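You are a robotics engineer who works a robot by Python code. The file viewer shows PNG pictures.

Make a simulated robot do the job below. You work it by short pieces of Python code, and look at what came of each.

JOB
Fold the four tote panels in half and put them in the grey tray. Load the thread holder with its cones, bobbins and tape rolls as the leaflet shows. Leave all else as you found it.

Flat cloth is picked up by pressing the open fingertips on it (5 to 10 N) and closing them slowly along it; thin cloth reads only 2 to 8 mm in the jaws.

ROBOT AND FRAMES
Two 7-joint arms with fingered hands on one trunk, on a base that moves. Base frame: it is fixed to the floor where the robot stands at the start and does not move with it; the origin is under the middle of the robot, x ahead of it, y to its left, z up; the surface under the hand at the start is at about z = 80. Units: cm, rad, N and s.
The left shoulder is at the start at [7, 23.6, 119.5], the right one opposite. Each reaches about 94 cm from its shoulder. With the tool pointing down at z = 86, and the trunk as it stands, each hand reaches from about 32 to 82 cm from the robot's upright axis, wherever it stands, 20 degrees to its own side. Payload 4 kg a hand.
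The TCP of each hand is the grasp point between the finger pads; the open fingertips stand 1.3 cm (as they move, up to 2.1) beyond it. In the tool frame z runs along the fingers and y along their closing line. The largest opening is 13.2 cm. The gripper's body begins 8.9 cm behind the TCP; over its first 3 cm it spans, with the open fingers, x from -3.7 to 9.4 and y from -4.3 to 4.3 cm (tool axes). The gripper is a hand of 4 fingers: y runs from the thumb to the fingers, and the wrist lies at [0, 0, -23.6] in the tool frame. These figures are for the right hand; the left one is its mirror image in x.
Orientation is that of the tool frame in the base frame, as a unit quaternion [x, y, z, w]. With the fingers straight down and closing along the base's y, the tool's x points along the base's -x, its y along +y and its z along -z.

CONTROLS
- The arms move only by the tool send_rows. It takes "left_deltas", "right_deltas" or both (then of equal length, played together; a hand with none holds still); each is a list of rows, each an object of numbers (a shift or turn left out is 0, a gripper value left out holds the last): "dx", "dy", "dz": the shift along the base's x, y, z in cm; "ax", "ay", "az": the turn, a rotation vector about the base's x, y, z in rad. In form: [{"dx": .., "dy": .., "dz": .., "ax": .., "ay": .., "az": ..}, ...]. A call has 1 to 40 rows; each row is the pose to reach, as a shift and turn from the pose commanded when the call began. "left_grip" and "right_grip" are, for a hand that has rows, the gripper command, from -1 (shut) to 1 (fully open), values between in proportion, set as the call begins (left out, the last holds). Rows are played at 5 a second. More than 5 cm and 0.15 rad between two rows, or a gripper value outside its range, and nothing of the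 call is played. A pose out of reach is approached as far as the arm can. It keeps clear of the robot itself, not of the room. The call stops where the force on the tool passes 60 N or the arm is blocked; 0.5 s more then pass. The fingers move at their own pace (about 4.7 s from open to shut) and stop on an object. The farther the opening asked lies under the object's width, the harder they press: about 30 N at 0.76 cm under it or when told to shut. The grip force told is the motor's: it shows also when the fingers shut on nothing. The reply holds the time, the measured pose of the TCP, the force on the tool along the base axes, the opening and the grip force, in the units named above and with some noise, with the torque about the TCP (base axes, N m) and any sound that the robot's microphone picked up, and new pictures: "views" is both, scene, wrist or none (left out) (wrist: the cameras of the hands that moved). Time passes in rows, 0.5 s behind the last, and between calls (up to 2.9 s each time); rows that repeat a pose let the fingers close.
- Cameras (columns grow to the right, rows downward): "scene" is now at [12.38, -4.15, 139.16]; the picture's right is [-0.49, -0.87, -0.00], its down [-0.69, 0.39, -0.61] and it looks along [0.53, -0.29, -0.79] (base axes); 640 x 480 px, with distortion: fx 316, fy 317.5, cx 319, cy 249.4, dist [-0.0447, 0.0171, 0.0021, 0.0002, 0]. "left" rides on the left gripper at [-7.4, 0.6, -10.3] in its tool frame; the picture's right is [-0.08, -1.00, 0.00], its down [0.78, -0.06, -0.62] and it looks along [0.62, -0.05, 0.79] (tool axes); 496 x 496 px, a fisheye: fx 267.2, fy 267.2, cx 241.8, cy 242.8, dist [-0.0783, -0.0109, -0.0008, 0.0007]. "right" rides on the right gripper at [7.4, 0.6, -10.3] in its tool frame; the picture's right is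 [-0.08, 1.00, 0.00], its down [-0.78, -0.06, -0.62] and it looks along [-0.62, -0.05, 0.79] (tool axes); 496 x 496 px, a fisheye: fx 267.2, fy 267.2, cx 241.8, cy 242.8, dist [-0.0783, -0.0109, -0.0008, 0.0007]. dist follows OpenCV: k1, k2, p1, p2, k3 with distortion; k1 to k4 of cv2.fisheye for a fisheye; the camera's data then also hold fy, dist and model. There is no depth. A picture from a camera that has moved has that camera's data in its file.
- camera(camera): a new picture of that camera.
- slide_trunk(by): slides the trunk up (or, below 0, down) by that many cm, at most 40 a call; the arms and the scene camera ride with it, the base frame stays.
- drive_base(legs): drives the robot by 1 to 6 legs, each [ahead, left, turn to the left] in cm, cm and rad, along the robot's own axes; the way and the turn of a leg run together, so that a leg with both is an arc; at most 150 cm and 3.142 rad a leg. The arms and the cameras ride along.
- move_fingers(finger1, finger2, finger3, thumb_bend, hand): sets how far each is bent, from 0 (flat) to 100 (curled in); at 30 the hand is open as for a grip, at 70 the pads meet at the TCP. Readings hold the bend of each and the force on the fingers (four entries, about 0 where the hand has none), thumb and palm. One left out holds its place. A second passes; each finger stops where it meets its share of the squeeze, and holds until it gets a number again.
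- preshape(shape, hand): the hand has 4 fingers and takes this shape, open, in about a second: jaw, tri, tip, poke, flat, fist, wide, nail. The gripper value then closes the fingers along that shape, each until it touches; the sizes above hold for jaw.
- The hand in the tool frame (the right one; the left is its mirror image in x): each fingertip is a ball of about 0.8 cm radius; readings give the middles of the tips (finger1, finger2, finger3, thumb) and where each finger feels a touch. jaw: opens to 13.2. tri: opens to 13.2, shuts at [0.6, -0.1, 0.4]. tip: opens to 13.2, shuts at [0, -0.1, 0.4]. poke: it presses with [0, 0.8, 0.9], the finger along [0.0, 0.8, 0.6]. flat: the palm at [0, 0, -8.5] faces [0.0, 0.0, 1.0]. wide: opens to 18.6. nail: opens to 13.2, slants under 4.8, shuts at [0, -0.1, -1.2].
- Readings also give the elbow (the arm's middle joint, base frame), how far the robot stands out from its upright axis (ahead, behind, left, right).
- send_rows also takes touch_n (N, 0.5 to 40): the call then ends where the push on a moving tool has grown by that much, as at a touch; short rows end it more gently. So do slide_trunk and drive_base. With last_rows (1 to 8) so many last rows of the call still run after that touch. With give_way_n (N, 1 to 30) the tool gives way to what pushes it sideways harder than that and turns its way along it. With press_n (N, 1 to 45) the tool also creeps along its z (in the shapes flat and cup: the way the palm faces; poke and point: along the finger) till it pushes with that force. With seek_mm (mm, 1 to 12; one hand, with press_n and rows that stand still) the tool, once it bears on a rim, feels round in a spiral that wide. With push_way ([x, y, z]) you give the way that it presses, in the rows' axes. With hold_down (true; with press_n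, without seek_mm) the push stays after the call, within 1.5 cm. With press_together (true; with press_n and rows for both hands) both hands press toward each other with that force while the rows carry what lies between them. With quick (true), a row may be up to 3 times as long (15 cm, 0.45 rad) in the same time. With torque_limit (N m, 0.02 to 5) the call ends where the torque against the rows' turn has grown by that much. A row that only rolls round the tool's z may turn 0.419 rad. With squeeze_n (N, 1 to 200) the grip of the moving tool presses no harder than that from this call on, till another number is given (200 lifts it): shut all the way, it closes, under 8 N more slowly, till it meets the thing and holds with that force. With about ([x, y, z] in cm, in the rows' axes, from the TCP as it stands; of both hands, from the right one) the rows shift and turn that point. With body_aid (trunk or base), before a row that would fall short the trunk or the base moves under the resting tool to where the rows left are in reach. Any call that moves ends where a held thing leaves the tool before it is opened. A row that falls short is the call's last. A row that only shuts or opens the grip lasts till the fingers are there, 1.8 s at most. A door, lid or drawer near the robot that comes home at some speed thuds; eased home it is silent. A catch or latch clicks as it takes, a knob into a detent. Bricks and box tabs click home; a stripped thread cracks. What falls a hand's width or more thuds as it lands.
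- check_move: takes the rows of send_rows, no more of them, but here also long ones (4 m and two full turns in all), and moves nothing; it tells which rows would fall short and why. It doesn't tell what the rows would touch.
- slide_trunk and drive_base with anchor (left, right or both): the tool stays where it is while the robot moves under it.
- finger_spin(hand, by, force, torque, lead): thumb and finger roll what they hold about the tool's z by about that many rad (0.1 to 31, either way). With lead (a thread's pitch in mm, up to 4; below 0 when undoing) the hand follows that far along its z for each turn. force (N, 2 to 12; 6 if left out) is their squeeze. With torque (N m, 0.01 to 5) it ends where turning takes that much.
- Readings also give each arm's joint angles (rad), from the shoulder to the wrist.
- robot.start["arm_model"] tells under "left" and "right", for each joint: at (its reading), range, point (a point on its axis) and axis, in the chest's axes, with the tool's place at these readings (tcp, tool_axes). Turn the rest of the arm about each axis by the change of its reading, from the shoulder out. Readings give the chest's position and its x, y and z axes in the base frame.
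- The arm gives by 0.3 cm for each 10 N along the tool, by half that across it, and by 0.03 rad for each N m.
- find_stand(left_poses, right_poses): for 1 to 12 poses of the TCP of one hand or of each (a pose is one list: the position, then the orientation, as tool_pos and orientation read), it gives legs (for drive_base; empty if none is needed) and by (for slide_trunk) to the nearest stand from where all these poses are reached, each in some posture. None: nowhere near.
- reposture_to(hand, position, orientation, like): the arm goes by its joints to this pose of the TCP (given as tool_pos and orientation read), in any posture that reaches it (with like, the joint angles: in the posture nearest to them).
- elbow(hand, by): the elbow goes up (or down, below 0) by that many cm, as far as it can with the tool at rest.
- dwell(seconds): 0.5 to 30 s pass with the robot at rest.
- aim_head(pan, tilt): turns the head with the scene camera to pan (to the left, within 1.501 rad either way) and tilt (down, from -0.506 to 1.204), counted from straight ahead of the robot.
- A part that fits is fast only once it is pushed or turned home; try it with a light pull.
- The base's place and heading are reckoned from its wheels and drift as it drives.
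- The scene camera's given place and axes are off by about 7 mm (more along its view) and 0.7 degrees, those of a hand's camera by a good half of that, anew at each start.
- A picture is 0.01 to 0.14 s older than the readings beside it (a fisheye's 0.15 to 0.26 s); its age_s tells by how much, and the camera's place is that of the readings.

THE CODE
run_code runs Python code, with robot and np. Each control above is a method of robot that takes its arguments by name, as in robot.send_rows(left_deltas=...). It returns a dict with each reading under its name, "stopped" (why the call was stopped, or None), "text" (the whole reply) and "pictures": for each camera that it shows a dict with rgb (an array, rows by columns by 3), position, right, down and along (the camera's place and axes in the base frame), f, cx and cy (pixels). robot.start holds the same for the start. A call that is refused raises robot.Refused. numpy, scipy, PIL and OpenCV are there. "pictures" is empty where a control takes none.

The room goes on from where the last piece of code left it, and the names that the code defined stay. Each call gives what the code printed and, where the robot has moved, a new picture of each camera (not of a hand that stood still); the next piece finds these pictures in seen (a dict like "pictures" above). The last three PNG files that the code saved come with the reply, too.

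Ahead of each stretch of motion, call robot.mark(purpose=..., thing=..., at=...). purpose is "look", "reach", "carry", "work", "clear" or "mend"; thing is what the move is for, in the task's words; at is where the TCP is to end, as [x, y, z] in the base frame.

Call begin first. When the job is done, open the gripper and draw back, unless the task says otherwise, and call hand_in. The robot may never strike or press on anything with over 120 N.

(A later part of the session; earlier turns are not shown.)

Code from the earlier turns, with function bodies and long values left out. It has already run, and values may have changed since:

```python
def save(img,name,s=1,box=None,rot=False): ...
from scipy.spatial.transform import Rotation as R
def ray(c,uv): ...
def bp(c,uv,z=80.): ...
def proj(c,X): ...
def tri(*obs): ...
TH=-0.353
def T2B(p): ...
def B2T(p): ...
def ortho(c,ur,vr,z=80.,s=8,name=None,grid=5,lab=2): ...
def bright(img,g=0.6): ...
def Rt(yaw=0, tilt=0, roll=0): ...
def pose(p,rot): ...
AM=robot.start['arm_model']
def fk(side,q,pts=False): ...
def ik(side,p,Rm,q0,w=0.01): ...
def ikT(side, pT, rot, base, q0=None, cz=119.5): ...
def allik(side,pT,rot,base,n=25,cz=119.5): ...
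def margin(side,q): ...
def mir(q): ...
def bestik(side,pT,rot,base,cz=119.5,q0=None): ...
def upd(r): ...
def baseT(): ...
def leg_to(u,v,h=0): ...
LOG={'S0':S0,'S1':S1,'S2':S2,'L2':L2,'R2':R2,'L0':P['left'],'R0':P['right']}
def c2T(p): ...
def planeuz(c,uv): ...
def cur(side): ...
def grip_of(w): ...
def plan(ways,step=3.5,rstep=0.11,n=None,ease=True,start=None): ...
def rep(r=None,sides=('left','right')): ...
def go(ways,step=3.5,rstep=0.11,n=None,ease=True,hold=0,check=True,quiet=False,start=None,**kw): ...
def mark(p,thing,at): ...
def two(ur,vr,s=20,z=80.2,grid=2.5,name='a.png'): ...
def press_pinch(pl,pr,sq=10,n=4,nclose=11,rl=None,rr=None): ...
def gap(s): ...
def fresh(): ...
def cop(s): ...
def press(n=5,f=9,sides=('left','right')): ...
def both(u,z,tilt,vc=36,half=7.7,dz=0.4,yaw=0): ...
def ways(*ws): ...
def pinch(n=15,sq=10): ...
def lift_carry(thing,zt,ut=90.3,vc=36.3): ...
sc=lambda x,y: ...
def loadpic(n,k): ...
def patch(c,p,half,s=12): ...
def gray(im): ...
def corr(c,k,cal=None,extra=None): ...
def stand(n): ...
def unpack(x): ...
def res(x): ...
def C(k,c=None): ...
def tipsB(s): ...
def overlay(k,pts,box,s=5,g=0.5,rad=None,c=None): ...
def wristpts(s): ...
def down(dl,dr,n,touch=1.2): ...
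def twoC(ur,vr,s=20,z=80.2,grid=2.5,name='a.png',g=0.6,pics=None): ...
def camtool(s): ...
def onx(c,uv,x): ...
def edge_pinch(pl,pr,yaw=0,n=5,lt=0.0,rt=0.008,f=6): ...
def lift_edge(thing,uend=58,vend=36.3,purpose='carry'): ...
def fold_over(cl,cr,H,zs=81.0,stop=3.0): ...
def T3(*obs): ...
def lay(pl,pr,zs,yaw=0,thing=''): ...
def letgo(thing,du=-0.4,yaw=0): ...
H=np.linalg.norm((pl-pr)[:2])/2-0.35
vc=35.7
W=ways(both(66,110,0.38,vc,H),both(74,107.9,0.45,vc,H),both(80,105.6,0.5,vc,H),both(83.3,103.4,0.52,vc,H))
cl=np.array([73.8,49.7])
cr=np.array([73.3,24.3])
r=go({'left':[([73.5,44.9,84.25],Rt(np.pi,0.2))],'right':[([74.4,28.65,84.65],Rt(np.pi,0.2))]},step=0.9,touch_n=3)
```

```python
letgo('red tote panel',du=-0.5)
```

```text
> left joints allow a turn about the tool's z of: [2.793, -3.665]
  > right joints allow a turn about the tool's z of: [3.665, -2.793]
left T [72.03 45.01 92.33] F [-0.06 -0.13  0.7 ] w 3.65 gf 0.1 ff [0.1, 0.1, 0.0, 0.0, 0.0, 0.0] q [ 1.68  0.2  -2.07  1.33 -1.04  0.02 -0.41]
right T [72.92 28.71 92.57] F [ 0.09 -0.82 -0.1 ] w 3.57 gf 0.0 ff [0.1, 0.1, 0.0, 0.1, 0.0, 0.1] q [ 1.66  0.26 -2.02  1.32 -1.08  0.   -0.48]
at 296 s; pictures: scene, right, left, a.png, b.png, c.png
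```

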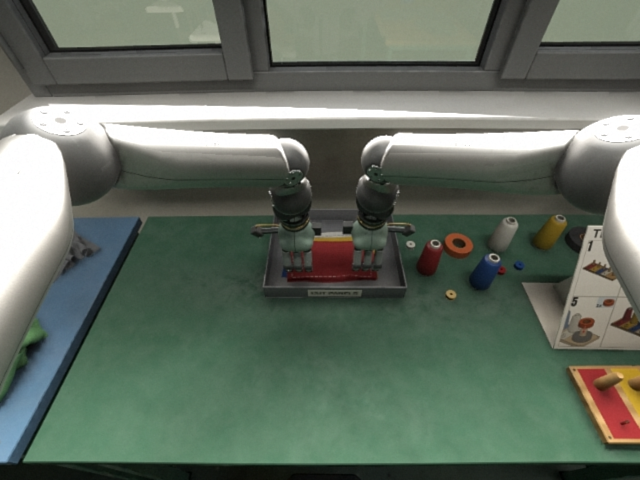

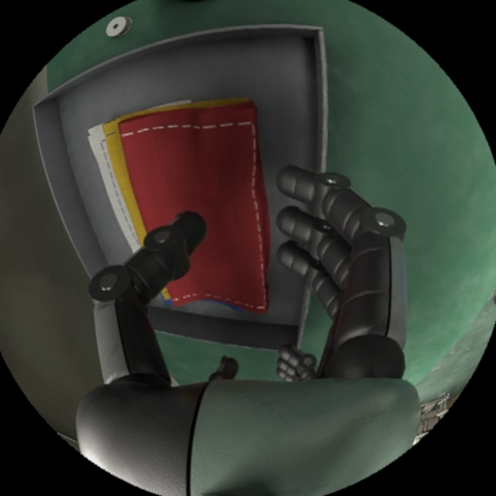

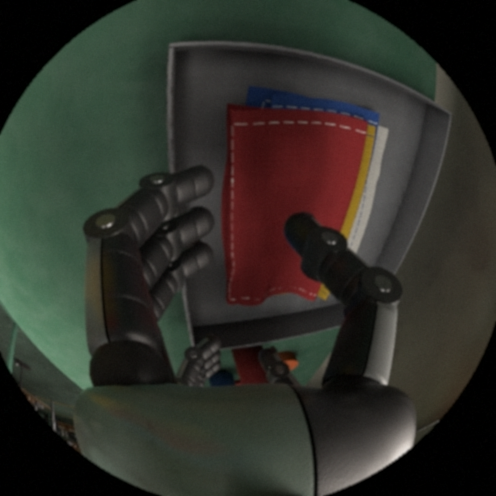

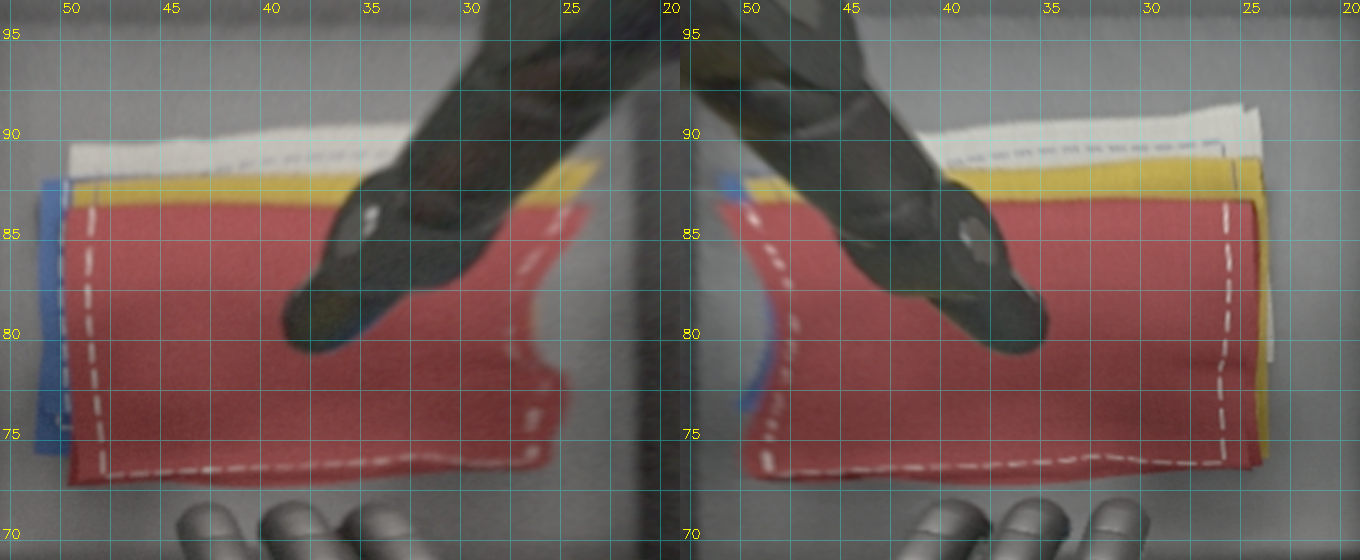

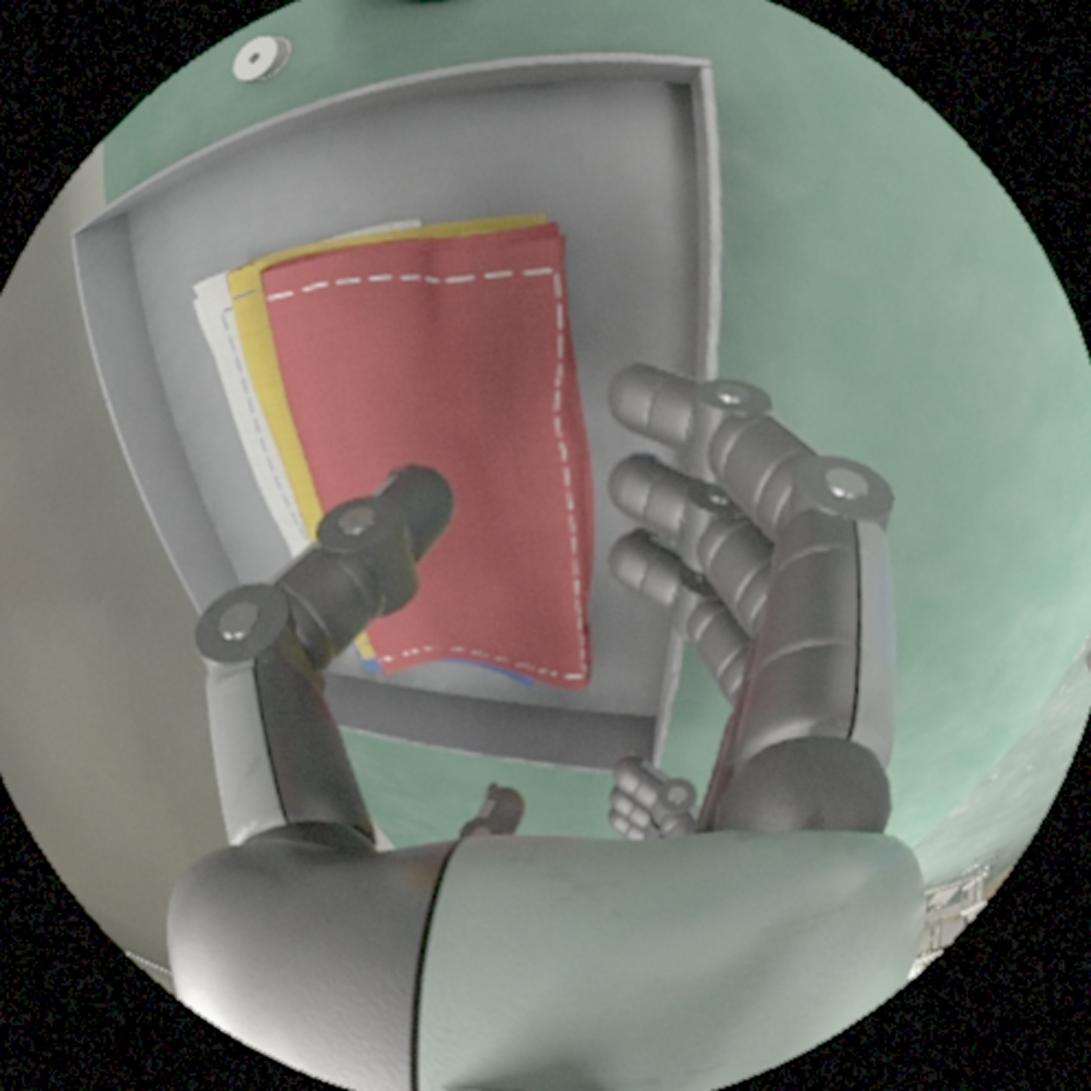

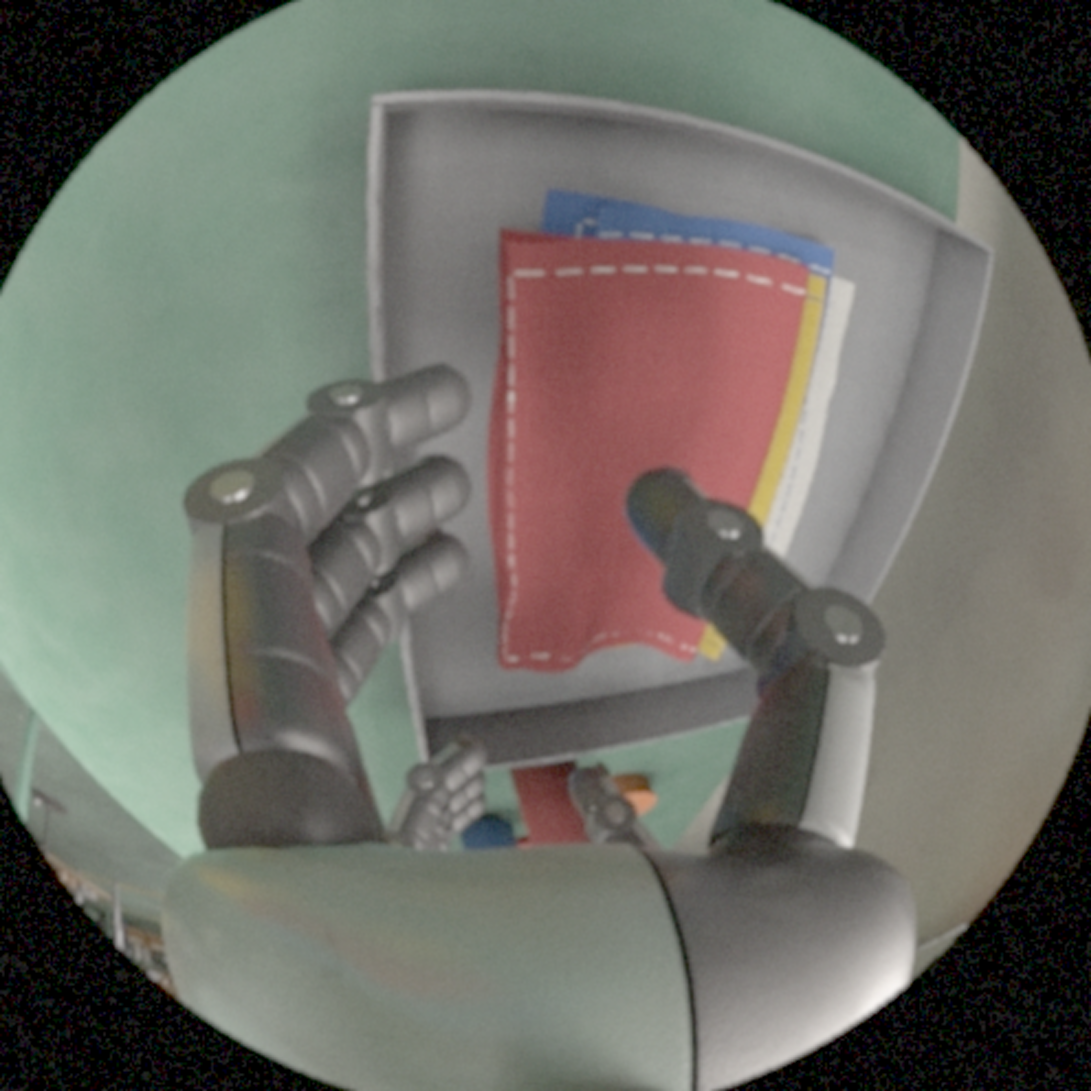

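```python
print(list(LOG.keys()))
for k in LOG:
    c=LOG[k]
    if isinstance(c,dict) and 'position' in c: print(k,np.round(B2T(c['position']),1),np.round(B2T(c['along']),2))
save(bright(LOG['R0'],0.7),'a.png',2.2);save(bright(LOG['R2'],0.7),'b.png',2.2);save(bright(LOG['S0'],0.8),'c.png',2)
```

```text
['S0', 'S1', 'S2', 'L2', 'R2', 'L0', 'R0', 'S3', 'L3', 'R3', 'S4', 'L4', 'R4', 'S5', 'L5', 'R5', 'S6', 'L6', 'R6', 'S7', 'L7', 'R7', 'D0', 'S8', 'L8', 'R8']
S0 [ 13.1   0.4 139.2] [ 0.6  -0.09 -0.79]
S1 [ 11.8   6.7 139.7] [ 0.52  0.4  -0.75]
S2 [ 22.5   8.4 151.7] [ 0.63  0.19 -0.75]
L2 [ 64.9   2.1 123.5] [-0.61 -0.04 -0.79]
R2 [ 43.1 -47.2 123.7] [ 0.62 -0.06 -0.78]
L0 [ 53.8  15.8 111.4] [-0.56 -0.26 -0.79]
R0 [ 50.8 -38.  111.7] [ 0.6   0.16 -0.78]
S3 [ 22.7   8.6 151.8] [ 0.63  0.19 -0.75]
L3 [ 49.4  16.5 111.3] [ 0.05 -0.61 -0.79]
R3 [ 49.4 -18.4 112.3] [ 0.05  0.62 -0.79]
S4 [ 26.9  34.8 151.7] [ 0.66  0.   -0.75]
L4 [ 49.   42.6 108.9] [ 0.13 -0.61 -0.78]
R4 [ 50.2  13.7 109.3] [ 0.12  0.62 -0.78]
S5 [ 27.1  34.9 151.6] [ 0.66  0.   -0.75]
L5 [ 85.6  51.1 103.1] [ 0.53 -0.61 -0.58]
R5 [ 85.6  20.9 103.4] [ 0.54  0.61 -0.58]
S6 [ 27.1  34.9 151.6] [ 0.66  0.   -0.75]
L6 [ 83.3  51.5 105.1] [ 0.53 -0.61 -0.58]
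R6 [ 83.2  21.3 105.5] [ 0.53  0.61 -0.58]
S7 [ 27.1  34.9 151.6] [ 0.66  0.   -0.75]
L7 [72.1 51.6 95. ] [ 0.28 -0.62 -0.74]
R7 [72.1 21.1 95.4] [ 0.28  0.61 -0.74]
S8 [ 23.1  34.8 151.6] [ 0.66  0.   -0.75]
L8 [ 56.4  46.8 113.8] [ 0.24 -0.62 -0.75]
R8 [ 56.3  16.7 114.2] [ 0.24  0.62 -0.75]
at 296 s; pictures: a.png, b.png, c.png
```

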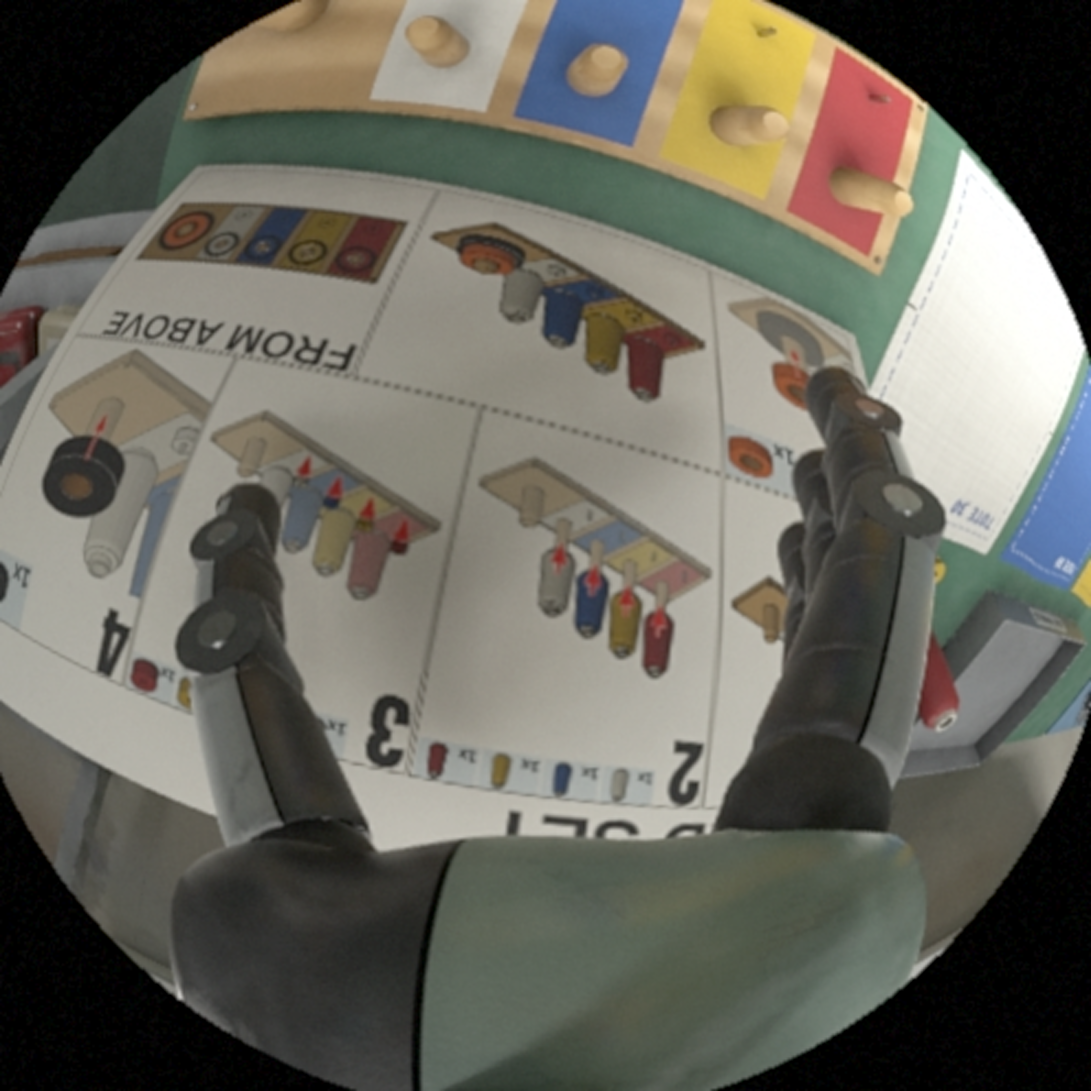

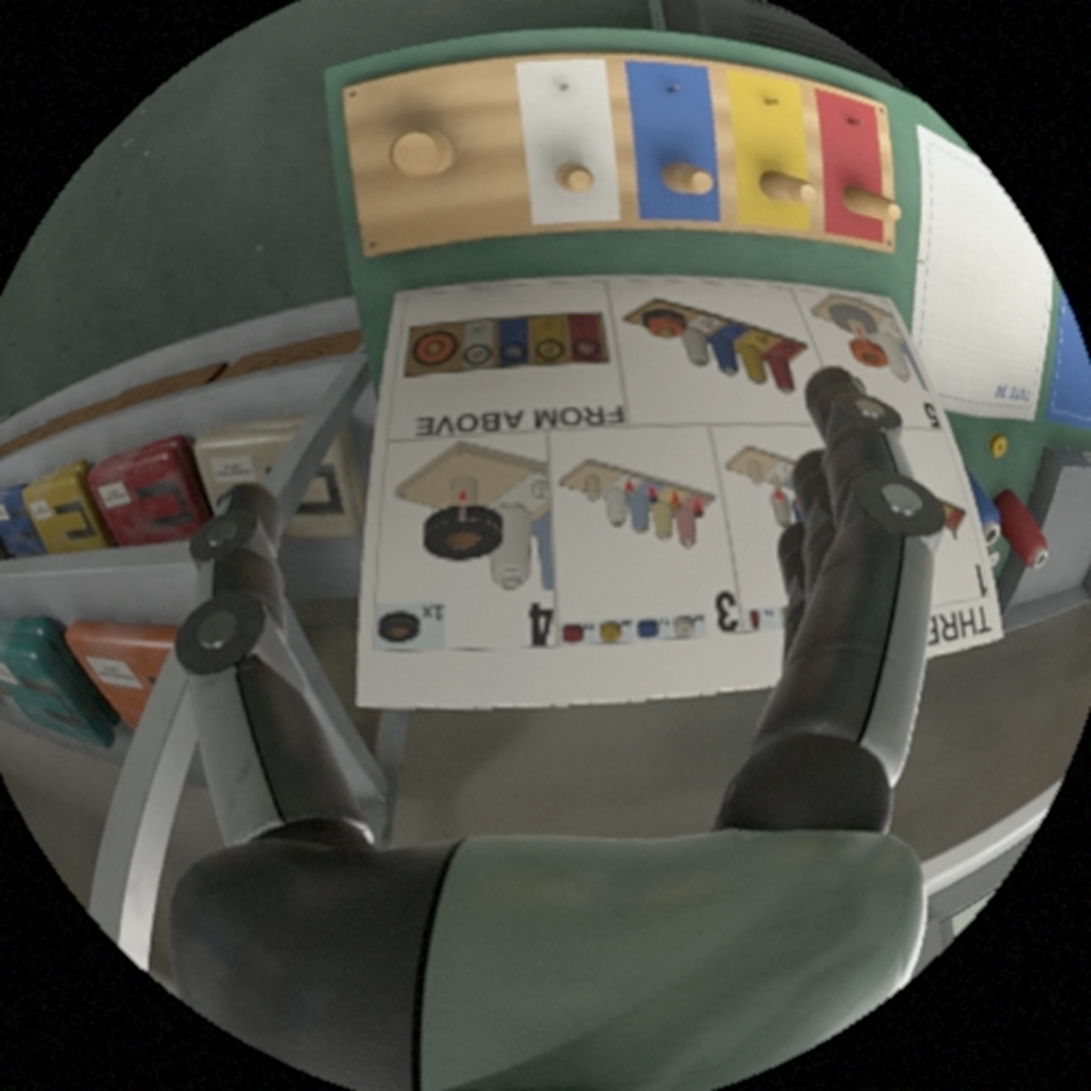

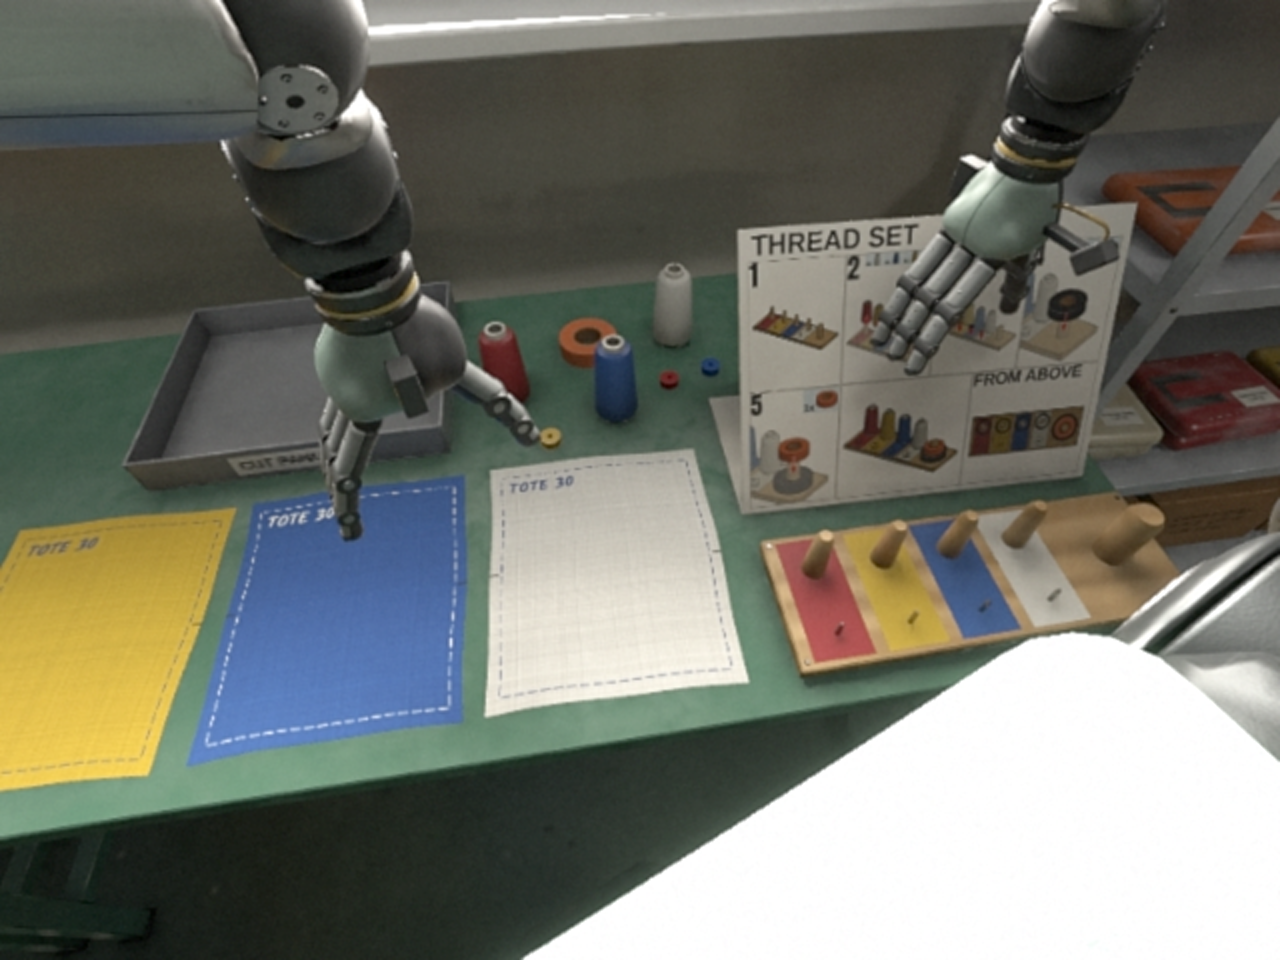

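```python
S0=C('scene',LOG['S0']);R2=C('right',LOG['R2']);R0=C('right',LOG['R0'])
# vertical post: azimuth from two cameras
def az(c,px):
    d=B2T(ray(c,px));p=B2T(c['position']);return p[:2],d[:2]/np.linalg.norm(d[:2])
for a,b in [((1200/2,240/2),(270/2.2,520/2.2)),((1260/2,160/2),(150/2.2,800/2.2))]:
    p1,d1=az(S0,a);p2,d2=az(R2,b);t=np.linalg.solve(np.c_[d1,-d2],p2-p1);print('post',p1+t[0]*d1)
print('leaflet TL',T3((S0,(738/2,230/2)),(R2,(1003/2.2,637/2.2))))
print('leaflet TR',T3((S0,(1137/2,203/2)),(R2,(357/2.2,706/2.2))))
print('leaflet BL',T3((S0,(743/2,513/2)),(R2,(892/2.2,297/2.2))))
print('leaflet BR',T3((S0,(1083/2,477/2)),(R2,(395/2.2,292/2.2))))
fresh();save(bright(seen['scene'],0.7),'a.png',6,(395,195,615,325))
save(bright(LOG['R3'],0.7),'b.png',2.2);save(bright(LOG['S2'],0.7),'c.png',2)
```

```text
post [ 69.83 -72.81]
post [ 70.77 -73.99]
leaflet TL (array([ 68.42, -16.7 , 106.51]), array([0.01, 0.01]))
leaflet TR (array([ 67.5 , -58.61, 106.74]), array([0.02, 0.02]))
leaflet BL (array([ 53.56, -16.64,  80.56]), array([0.04, 0.04]))
leaflet BR (array([ 52.86, -58.78,  80.33]), array([0.23, 0.23]))
at 296 s; pictures: a.png, b.png, c.png
```

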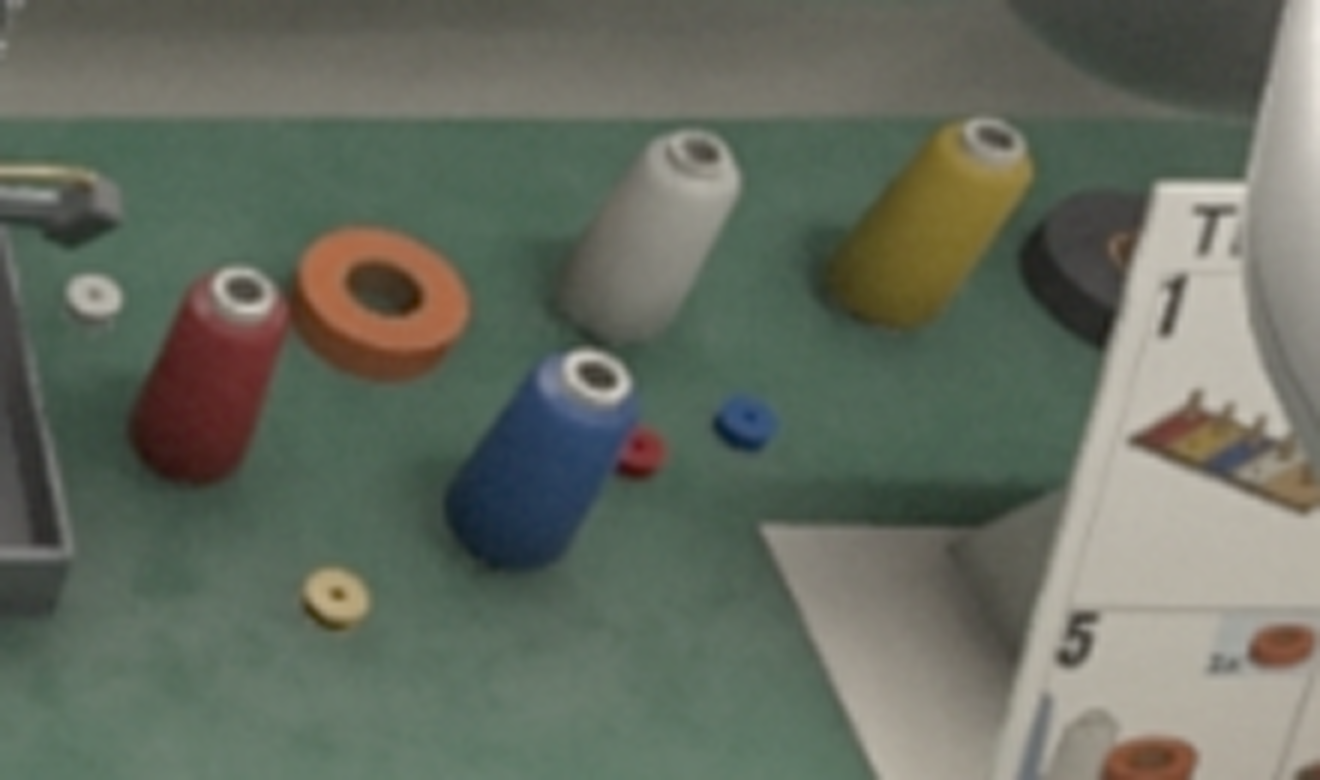

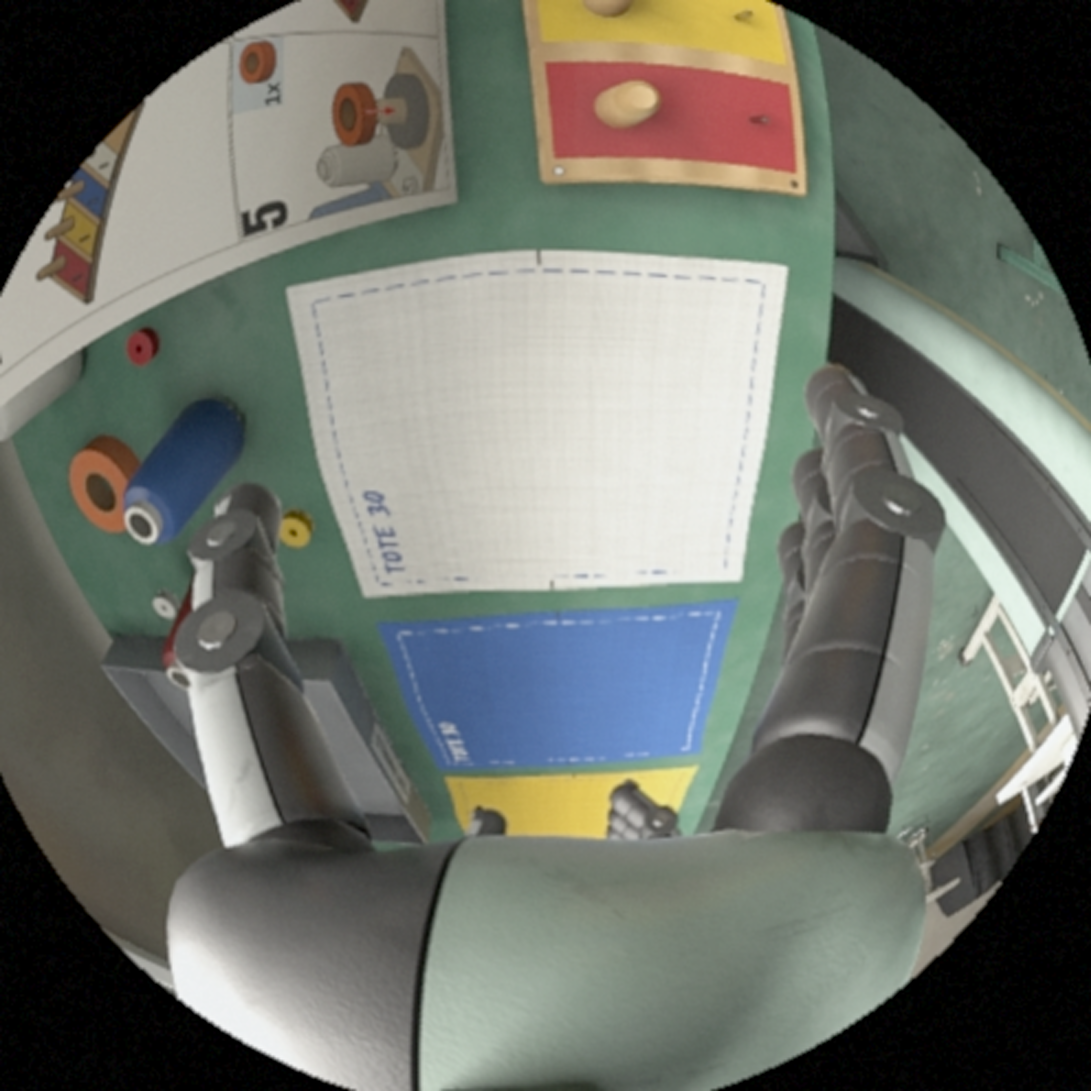

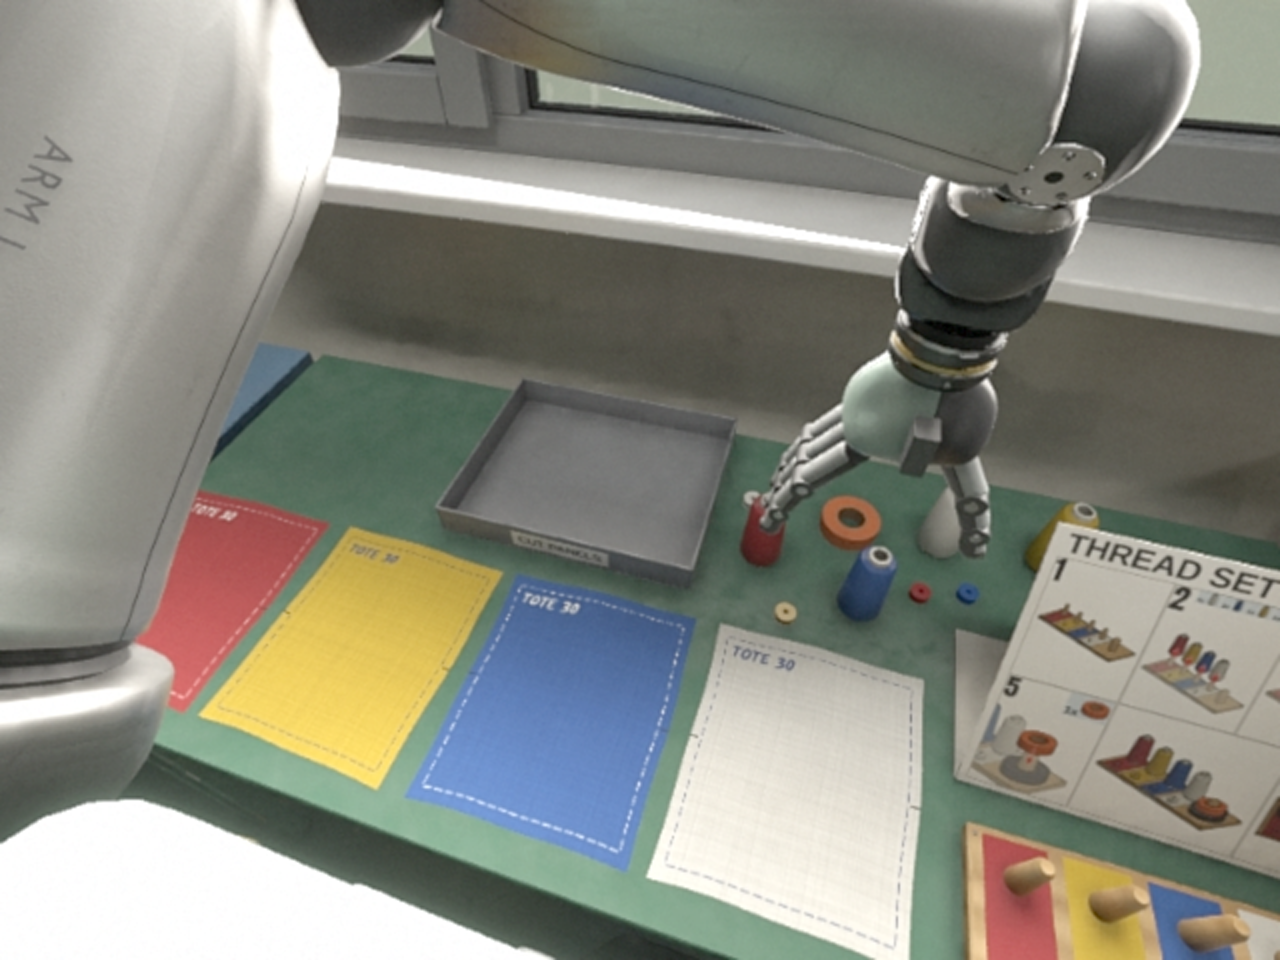

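```python
S2=C('scene',LOG['S2']);R3=C('right',LOG['R3']);SN=C('scene')
n=lambda x,y:(395+(x+.5)/6-.5,195+(y+.5)/6-.5)
h=lambda x,y:((x+.5)/2-.5,(y+.5)/2-.5)
k=lambda x,y:((x+.5)/2.2-.5,(y+.5)/2.2-.5)
print('blue top',T3((SN,n(597,375)),(S0,h(614,342)),(S2,h(879,555)),(R3,k(141,523))))
print('red top',T3((SN,n(244,290)),(S0,h(494,328))))
print('white top',T3((SN,n(699,151)),(S0,h(674,269))))
print('yellow top',T3((SN,n(994,138)),(S2,h(1085,511))))
print('orange',T3((SN,n(384,288)),(S0,h(589,336)),(S2,h(851,517)),(R3,k(100,488))))
print('ybob',T3((SN,n(337,594)),(S0,h(550,436)),(S2,h(785,611)),(R3,k(294,529))))
print('rbob',T3((SN,n(641,447)),(S0,h(669,378)),(S2,h(919,591)),(R3,k(140,348))))
print('bbob',T3((SN,n(747,416)),(S0,h(710,365)),(S2,h(968,592))))
print('wbob',T3((SN,n(95,293)),(R3,k(163,604)),('right',k(254,58))))
for nm,p,z in [('black hole left edge',n(1110,248),82.3),('black left',n(1040,250),82.3),('black far',n(1120,193),82.3),('orange L',n(299,280),82.4),('orange R',n(469,300),82.4),('or hole L',n(346,284),82.4),('or hole R',n(423,294),82.4)]:
    print(nm,B2T(bp(SN,p,z)))
print('pegs');
for a,b in [((826,537),(895,209)),((899,527),(803,189)),((969,516),(702,182)),((1038,507),(578,181)),((1148,514),(413,154))]:
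    print(T3((S0,h(*a)),(R2,k(*b))))
print('pins')
for a,b in [((843,623),(859,121)),((916,612),(776,101)),((989,602),(677,87)),((1059,590),(565,86))]:
    print(T3((S0,h(*a)),(R2,k(*b))))
```

```text
blue top (array([72.63, -4.4 , 91.27]), array([0.34, 0.19, 0.06, 0.36]))
red top (array([77.83,  9.39, 91.17]), array([0.01, 0.01]))
white top (array([ 87.02, -14.46,  90.88]), array([0.04, 0.04]))
yellow top (array([ 88.87, -30.16,  89.9 ]), array([0.23, 0.23]))
orange (array([85.93, -2.17, 82.08]), array([0.31, 0.19, 0.17, 0.41]))
ybob (array([68.62,  4.45, 80.97]), array([0.29, 0.08, 0.09, 0.33]))
rbob (array([ 76.56, -12.03,  81.24]), array([0.36, 0.12, 0.11, 0.31]))
bbob (array([ 79.25, -18.6 ,  80.35]), array([0.29, 0.13, 0.33]))
wbob (array([86.9 , 12.29, 80.58]), array([0.35, 0.23, 0.21]))
black hole left edge [ 89.2  -40.78  82.3 ]
black left [ 89.02 -37.    82.3 ]
black far [ 93.22 -43.51  82.3 ]
orange L [86.52  2.22 82.4 ]
orange R [85.23 -5.98 82.4 ]
or hole L [86.26 -0.08 82.4 ]
or hole R [85.62 -3.78 82.4 ]
pegs
(array([ 44.64, -21.75,  87.65]), array([0.09, 0.09]))
(array([ 44.8 , -29.57,  87.27]), array([0.18, 0.18]))
(array([ 45.03, -36.97,  87.48]), array([0., 0.]))
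(array([ 45.1 , -44.72,  87.32]), array([0.02, 0.02]))
(array([ 41.97, -54.3 ,  88.43]), array([0.11, 0.11]))
pins
(array([ 37.45, -22.07,  83.38]), array([0.11, 0.11]))
(array([ 37.54, -29.55,  83.32]), array([0.04, 0.04]))
(array([ 37.49, -37.13,  83.37]), array([0.06, 0.06]))
(array([ 37.64, -44.77,  83.4 ]), array([0.11, 0.11]))
at 296 s; pictures: none, as the robot has not moved
```

```python
def Rh(psi=0,tilt=0,roll=0): return R.from_rotvec([0,0,psi])*Rt(np.pi,tilt,roll)
def ikT(side,pT,rot,base,cz,q0=None):
    q,e,m=bestik(side,pT,rot,base,cz,q0 if q0 is not None else np.array([1.5,0.3,-2.0,1.6,-1.1,0,-0.2]))
    Rb=R.from_rotvec([0,0,TH+base[2]]).as_matrix();c=T2B([base[0],base[1],cz])+Rb@np.array([0.53,0.1,0])
    P=B2T(fk(side,q,True)@Rb.T+c)
    return q,e,m,P
tests={'blk':([88.7,-42.5,81.8],0,0.25),'ycone':([87.7,-29,87],0,0.25),'wbob':([86.9,12.3,81.3],0.2,0.25),'rcone':([78,9.4,87],0.2,0.1),
 'peg1hi':([44.5,-21.5,96.5],0,0.1),'peg2hi':([44.5,-29.5,96.5],0,0.25),'peg4hi':([44.5,-45,96.5],0,0.25),'pin1':([37,-21.5,86],0,0.1),'pin4':([37,-45,86],0,0.25),'post':([41.5,-54.5,92],0,0.25)}
import time;t0=time.time()
for cz in(124,131.5,138):
  for b in [(14,10,-0.3),(14,0,-0.3),(14,0,0),(10,-5,0),(14,10,-0.6),(10,-15,0),(14,-25,0.3)]:
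    o=[]
    for nm,(p,psi,t) in tests.items():
        q,e,m,P=ikT('right',p,Rh(psi,t),b,cz);o.append('%s %.1f/%.2f'%(nm,e,m))
    print(cz,b,' '.join(o))
print(time.time()-t0)
```

```text
124 (14, 10, -0.3) blk 5.1/-0.29 ycone 0.8/-0.19 wbob 3.8/-0.31 rcone 0.2/-0.17 peg1hi 0.0/0.06 peg2hi 0.0/0.07 peg4hi 0.0/0.11 pin1 0.0/-0.04 pin4 0.0/0.36 post 0.0/0.59
124 (14, 0, -0.3) blk 2.8/-0.27 ycone 0.3/-0.08 wbob 7.1/-0.35 rcone 1.8/-0.37 peg1hi 0.0/0.04 peg2hi 0.0/-0.06 peg4hi 0.0/0.18 pin1 0.0/-0.07 pin4 0.0/0.11 post 0.0/0.37
124 (14, 0, 0) blk 0.0/0.43 ycone 0.0/0.45 wbob 2.0/-0.26 rcone 0.0/0.07 peg1hi 0.1/-0.20 peg2hi 0.3/-0.28 peg4hi 0.0/0.03 pin1 0.2/-0.25 pin4 0.0/0.03 post 0.0/0.28
124 (10, -5, 0) blk 0.2/-0.06 ycone 0.0/0.44 wbob 6.3/-0.35 rcone 1.2/-0.24 peg1hi 0.0/-0.04 peg2hi 0.1/-0.18 peg4hi 0.0/0.00 pin1 0.1/-0.13 pin4 0.0/-0.03 post 0.0/0.20
124 (14, 10, -0.6) blk 10.9/-0.34 ycone 6.1/-0.34 wbob 8.9/-0.46 rcone 3.5/-0.46 peg1hi 0.0/0.31 peg2hi 0.0/0.30 peg4hi 0.0/0.38 pin1 0.0/0.17 pin4 0.0/0.45 post 0.0/0.40
124 (10, -15, 0) blk 0.0/0.14 ycone 0.0/0.36 wbob 10.9/-0.39 rcone 5.1/-0.37 peg1hi 0.0/0.09 peg2hi 0.1/-0.13 peg4hi 0.1/-0.15 pin1 0.0/0.02 pin4 0.1/-0.19 post 0.0/-0.04
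124 (14, -25, 0.3) blk 0.0/0.48 ycone 0.0/0.42 wbob 8.3/-0.38 rcone 3.1/-0.34 peg1hi 0.0/0.01 peg2hi 0.2/-0.24 peg4hi 1.6/-0.45 pin1 0.0/0.04 pin4 0.4/-0.35 post 0.5/-0.35
131.5 (14, 10, -0.3) blk 7.1/-0.28 ycone 2.0/-0.24 wbob 5.8/-0.33 rcone 0.6/-0.21 peg1hi 0.0/0.13 peg2hi 0.0/0.14 peg4hi 0.0/0.31 pin1 0.0/0.12 pin4 0.2/-0.17 post 0.0/0.43
131.5 (14, 0, -0.3) blk 4.6/-0.28 ycone 1.2/-0.20 wbob 9.1/-0.36 rcone 3.1/-0.36 peg1hi 0.0/0.10 peg2hi 0.0/0.02 peg4hi 0.0/0.24 pin1 0.0/0.10 pin4 0.0/0.25 post 0.0/0.43
131.5 (14, 0, 0) blk 0.1/0.05 ycone 0.0/0.52 wbob 3.8/-0.30 rcone 0.1/-0.00 peg1hi 0.1/-0.12 peg2hi 0.1/-0.18 peg4hi 0.0/0.10 pin1 0.0/-0.05 pin4 0.0/0.17 post 0.0/0.36
131.5 (10, -5, 0) blk 1.6/-0.19 ycone 0.0/0.26 wbob 8.3/-0.36 rcone 2.4/-0.29 peg1hi 0.0/0.03 peg2hi 0.0/-0.09 peg4hi 0.0/0.08 pin1 0.0/0.05 pin4 0.0/0.12 post 0.0/0.29
131.5 (14, 10, -0.6) blk 12.8/-0.33 ycone 7.6/-0.34 wbob 10.9/-0.43 rcone 4.8/-0.45 peg1hi 0.0/0.37 peg2hi 0.0/0.36 peg4hi 0.0/0.45 pin1 0.0/0.31 pin4 0.0/0.57 post 0.0/0.50
131.5 (10, -15, 0) blk 0.8/-0.15 ycone 0.1/0.06 wbob 12.8/-0.39 rcone 6.6/-0.38 peg1hi 0.0/0.16 peg2hi 0.0/-0.04 peg4hi 0.0/-0.06 pin1 0.0/0.18 pin4 0.0/-0.00 post 0.0/0.07
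131.5 (14, -25, 0.3) blk 0.0/0.57 ycone 0.0/0.47 wbob 10.3/-0.38 rcone 4.5/-0.35 peg1hi 0.0/0.08 peg2hi 0.1/-0.16 peg4hi 0.6/-0.36 pin1 0.0/0.19 pin4 0.1/-0.15 post 0.1/-0.21
138 (14, 10, -0.3) blk 9.3/-0.27 ycone 3.7/-0.27 wbob 8.0/-0.34 rcone 1.8/-0.24 peg1hi 0.0/0.23 peg2hi 0.0/0.24 peg4hi 0.0/0.49 pin1 0.0/0.29 pin4 0.0/0.62 post 0.0/0.62
138 (14, 0, -0.3) blk 6.9/-0.28 ycone 2.8/-0.26 wbob 11.3/-0.36 rcone 4.8/-0.34 peg1hi 0.0/0.21 peg2hi 0.0/0.13 peg4hi 0.0/0.33 pin1 0.0/0.27 pin4 0.0/0.40 post 0.0/0.57
138 (14, 0, 0) blk 1.7/-0.16 ycone 0.0/0.53 wbob 6.0/-0.32 rcone 0.4/-0.08 peg1hi 0.0/0.01 peg2hi 0.0/-0.04 peg4hi 0.0/0.20 pin1 0.0/0.14 pin4 0.0/0.32 post 0.0/0.47
138 (10, -5, 0) blk 3.7/-0.22 ycone 0.5/-0.10 wbob 10.5/-0.36 rcone 4.0/-0.32 peg1hi 0.0/0.14 peg2hi 0.0/0.03 peg4hi 0.0/0.18 pin1 0.0/0.23 pin4 0.0/0.28 post 0.0/0.40
138 (14, 10, -0.6) blk 15.0/-0.32 ycone 9.5/-0.34 wbob 13.2/-0.40 rcone 6.5/-0.43 peg1hi 0.0/0.44 peg2hi 0.0/0.45 peg4hi 0.0/0.52 pin1 0.0/0.46 pin4 0.0/0.67 post 0.0/0.58
138 (10, -15, 0) blk 2.8/-0.23 ycone 1.0/-0.18 wbob 15.0/-0.38 rcone 8.3/-0.38 peg1hi 0.0/0.26 peg2hi 0.0/0.08 peg4hi 0.0/0.06 pin1 0.0/0.34 pin4 0.0/0.17 post 0.0/0.20
138 (14, -25, 0.3) blk 0.0/0.64 ycone 0.0/0.53 wbob 12.4/-0.38 rcone 6.1/-0.36 peg1hi 0.0/0.19 peg2hi 0.0/-0.03 peg4hi 0.1/-0.20 pin1 0.0/0.29 pin4 0.2/0.03 post 0.0/-0.05
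8.35731554031372
at 296 s; pictures: none, as the robot has not moved
```

```python
def Rl(yaw,lam=0):
    # closing line level, tool y along table direction yaw; wrist leans to the camera side (+x tool) by lam (right hand)
    return Rt(yaw)*R.from_rotvec([0,-lam,0])
print(B2T(Rl(np.pi/2,0.3).apply([0,0,1.])),B2T(Rl(np.pi,0.3).apply([0,0,1.])))
_m=AM['right'];_A=np.array(_m['axis']);_A/=np.linalg.norm(_A,axis=1,keepdims=True);_P=np.array(_m['point']);_at=np.array(_m['at']);_lo,_hi=np.array(_m['range']).T
_K=np.array([[[0,-a[2],a[1]],[a[2],0,-a[0]],[-a[1],a[0],0]] for a in _A]);_K2=_K@_K;_TA=np.array(_m['tool_axes']).T;_tcp=np.array(_m['tcp'])
def fkb(Q):
    n=len(Q);Rm=np.tile(np.eye(3),(n,1,1));t=np.zeros((n,3));pts=[];axs=[]
    for i in range(7):
        pts.append(Rm@_P[i]+t);axs.append(Rm@_A[i]);d=Q[:,i]-_at[i]
        Ri=np.eye(3)+np.sin(d)[:,None,None]*_K[i]+(1-np.cos(d))[:,None,None]*_K2[i]
        t=np.einsum('nij,nj->ni',Rm,_P[i]-Ri@_P[i])+t;Rm=Rm@Ri
    return Rm@_tcp+t,Rm@_TA,np.stack(pts,1),np.stack(axs,1)
def ikb(P,RM,it=40,q0=None):
    n=len(P);Q=np.tile([1.5,0.3,-2.0,1.6,-1.1,0,-0.2],(n,1)).astype(float) if q0 is None else q0.copy()
    for _ in range(it):
        p,Rm,pts,axs=fkb(Q)
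        e=np.c_[P-p,30*R.from_matrix(RM@Rm.transpose(0,2,1)).as_rotvec()]
        J=np.concatenate([np.cross(axs,p[:,None]-pts),30*axs],2).transpose(0,2,1)
        a=0.3*np.exp(-(Q-_lo)/0.2);b=0.3*np.exp(-(_hi-Q)/0.2)
        Hh=J.transpose(0,2,1)@J+np.eye(7)*((a/0.2)**2+(b/0.2)**2+1.0)[:,None,:]
        g=np.einsum('nij,ni->nj',J,e)+a*a/0.2-b*b/0.2
        dq=np.linalg.solve(Hh,g[...,None])[...,0];dq*=np.minimum(1,0.3/np.abs(dq).max(1))[:,None];Q+=dq
    p,Rm,pts,axs=fkb(Q)
    return Q,np.linalg.norm(P-p,axis=1),np.minimum(Q-_lo,_hi-Q),np.concatenate([pts,p[:,None]],1)
def toC(pT,rot,b):
    Rb=R.from_rotvec([0,0,TH+b[2]]).as_matrix();c=T2B([b[0],b[1],b[3]])+Rb@np.array([0.53,0.1,0])
    return Rb.T@(T2B(pT)-c),Rb.T@rot.as_matrix()
items={'rcone':([77.8,9.4,88],[[44.6,-21.6,97],[44.6,-21.6,89]]),'bcone':([72.6,-4.4,88],[[44.8,-37,97]]),'wcone':([87,-14.5,88],[[45,-44.8,97]]),'ycone':([87.7,-29,88],[[44.7,-29.4,97],[44.7,-29.4,89]]),
'rbob':([76.6,-12,81.3],[[37.3,-21.8,82.5],[37.3,-21.8,87]]),'ybob':([68.6,4.5,81.3],[[37.3,-29.4,85]]),'bbob':([78.7,-18,81.3],[[37.4,-37,85]]),'wbob':([86.7,12.3,81.3],[[37.5,-44.8,85]]),
'blk':([88.7,-42.5,82],[[41.8,-54.4,92]]),'org':([85.9,-2.2,82],[[41.8,-54.4,92]])}
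lams=[0,0.2,0.4];yp=[1.2,1.57,2.0];yq=[2.4,2.8,3.2]
stands=[(u,v,h,cz) for u in(10,15) for v in(15,5,-5) for h in(0,-0.25,0.2) for cz in(126,134,142)]
t0=time.time();res={}
ROT={(y,l):Rl(y,l) for y in yp+yq for l in lams}
for b in stands:
    PP=[];RR=[];key=[]
    for nm,(pk,pls) in items.items():
        for l in lams:
            for y in yp: a,c=toC(pk,ROT[y,l],b);PP.append(a);RR.append(c);key.append((nm,l,0,y))
            for j,pl in enumerate(pls):
                for y in yq: a,c=toC(pl,ROT[y,l],b);PP.append(a);RR.append(c);key.append((nm,l,1,y))
    Q,e,m,_=ikb(np.array(PP),np.array(RR));sc=m.min(1)-e*0.1
    D={}
    for k_,s_ in zip(key,sc): D[k_]=min(D.get(k_,9),s_)
    res[b]={nm:{l:(max(D[nm,l,0,y] for y in yp),max(D[nm,l,1,y] for y in yq)) for l in lams} for nm in items}
print(time.time()-t0)
rank=sorted(res,key=lambda b:-sum(min(0.25,max(min(v) for v in res[b][nm].values())) for nm in items))
for b in rank[:10]:
    print(b,' '.join('%s %.2f(%.1f)'%(nm,*max((min(v),l) for l,v in res[b][nm].items())) for nm in items))
```

```text
[ 0.3  -0.   -0.96] [ 0.    0.3  -0.96]
3.525947332382202
(15, 15, 0.2, 134) rcone 0.24(0.4) bcone 0.39(0.2) wcone 0.39(0.4) ycone 0.37(0.4) rbob 0.31(0.4) ybob 0.38(0.2) bbob 0.41(0.2) wbob 0.40(0.2) blk 0.34(0.4) org 0.50(0.4)
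(15, 5, 0.2, 142) rcone 0.18(0.4) bcone 0.51(0.4) wcone 0.48(0.2) ycone 0.33(0.4) rbob 0.33(0.4) ybob 0.43(0.4) bbob 0.42(0.0) wbob 0.31(0.4) blk 0.36(0.4) org 0.38(0.2)
(15, 15, 0, 126) rcone 0.20(0.4) bcone 0.36(0.4) wcone 0.39(0.4) ycone 0.31(0.4) rbob 0.18(0.4) ybob 0.35(0.4) bbob 0.42(0.4) wbob 0.47(0.4) blk 0.27(0.4) org 0.33(0.4)
(10, 5, 0.2, 134) rcone 0.14(0.4) bcone 0.39(0.4) wcone 0.39(0.4) ycone 0.29(0.4) rbob 0.19(0.4) ybob 0.37(0.4) bbob 0.42(0.4) wbob 0.31(0.4) blk 0.29(0.4) org 0.43(0.4)
(15, 15, 0.2, 126) rcone 0.14(0.4) bcone 0.38(0.4) wcone 0.40(0.4) ycone 0.36(0.4) rbob 0.16(0.4) ybob 0.35(0.4) bbob 0.40(0.4) wbob 0.40(0.4) blk 0.40(0.4) org 0.40(0.4)
(10, 15, 0.2, 126) rcone 0.25(0.4) bcone 0.38(0.4) wcone 0.39(0.4) ycone 0.37(0.4) rbob 0.23(0.4) ybob 0.41(0.4) bbob 0.39(0.4) wbob 0.44(0.4) blk -0.01(0.4) org 0.40(0.4)
(15, 5, 0, 134) rcone 0.09(0.4) bcone 0.33(0.4) wcone 0.41(0.4) ycone 0.24(0.4) rbob 0.15(0.4) ybob 0.33(0.4) bbob 0.44(0.4) wbob 0.09(0.4) blk 0.39(0.4) org 0.50(0.4)
(15, 5, 0.2, 134) rcone 0.02(0.4) bcone 0.37(0.4) wcone 0.38(0.2) ycone 0.18(0.4) rbob 0.11(0.4) ybob 0.30(0.4) bbob 0.38(0.4) wbob 0.39(0.4) blk 0.46(0.4) org 0.46(0.4)
(15, 15, 0, 134) rcone 0.28(0.4) bcone 0.41(0.4) wcone 0.37(0.4) ycone 0.35(0.4) rbob 0.33(0.4) ybob 0.44(0.4) bbob 0.45(0.4) wbob 0.45(0.4) blk -0.25(0.4) org 0.44(0.4)
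(15, 15, 0.2, 142) rcone 0.37(0.4) bcone 0.48(0.4) wcone 0.49(0.4) ycone 0.41(0.2) rbob 0.41(0.4) ybob 0.42(0.0) bbob 0.40(0.4) wbob 0.41(0.4) blk -0.29(0.4) org 0.41(0.4)
at 296 s; pictures: none, as the robot has not moved
```

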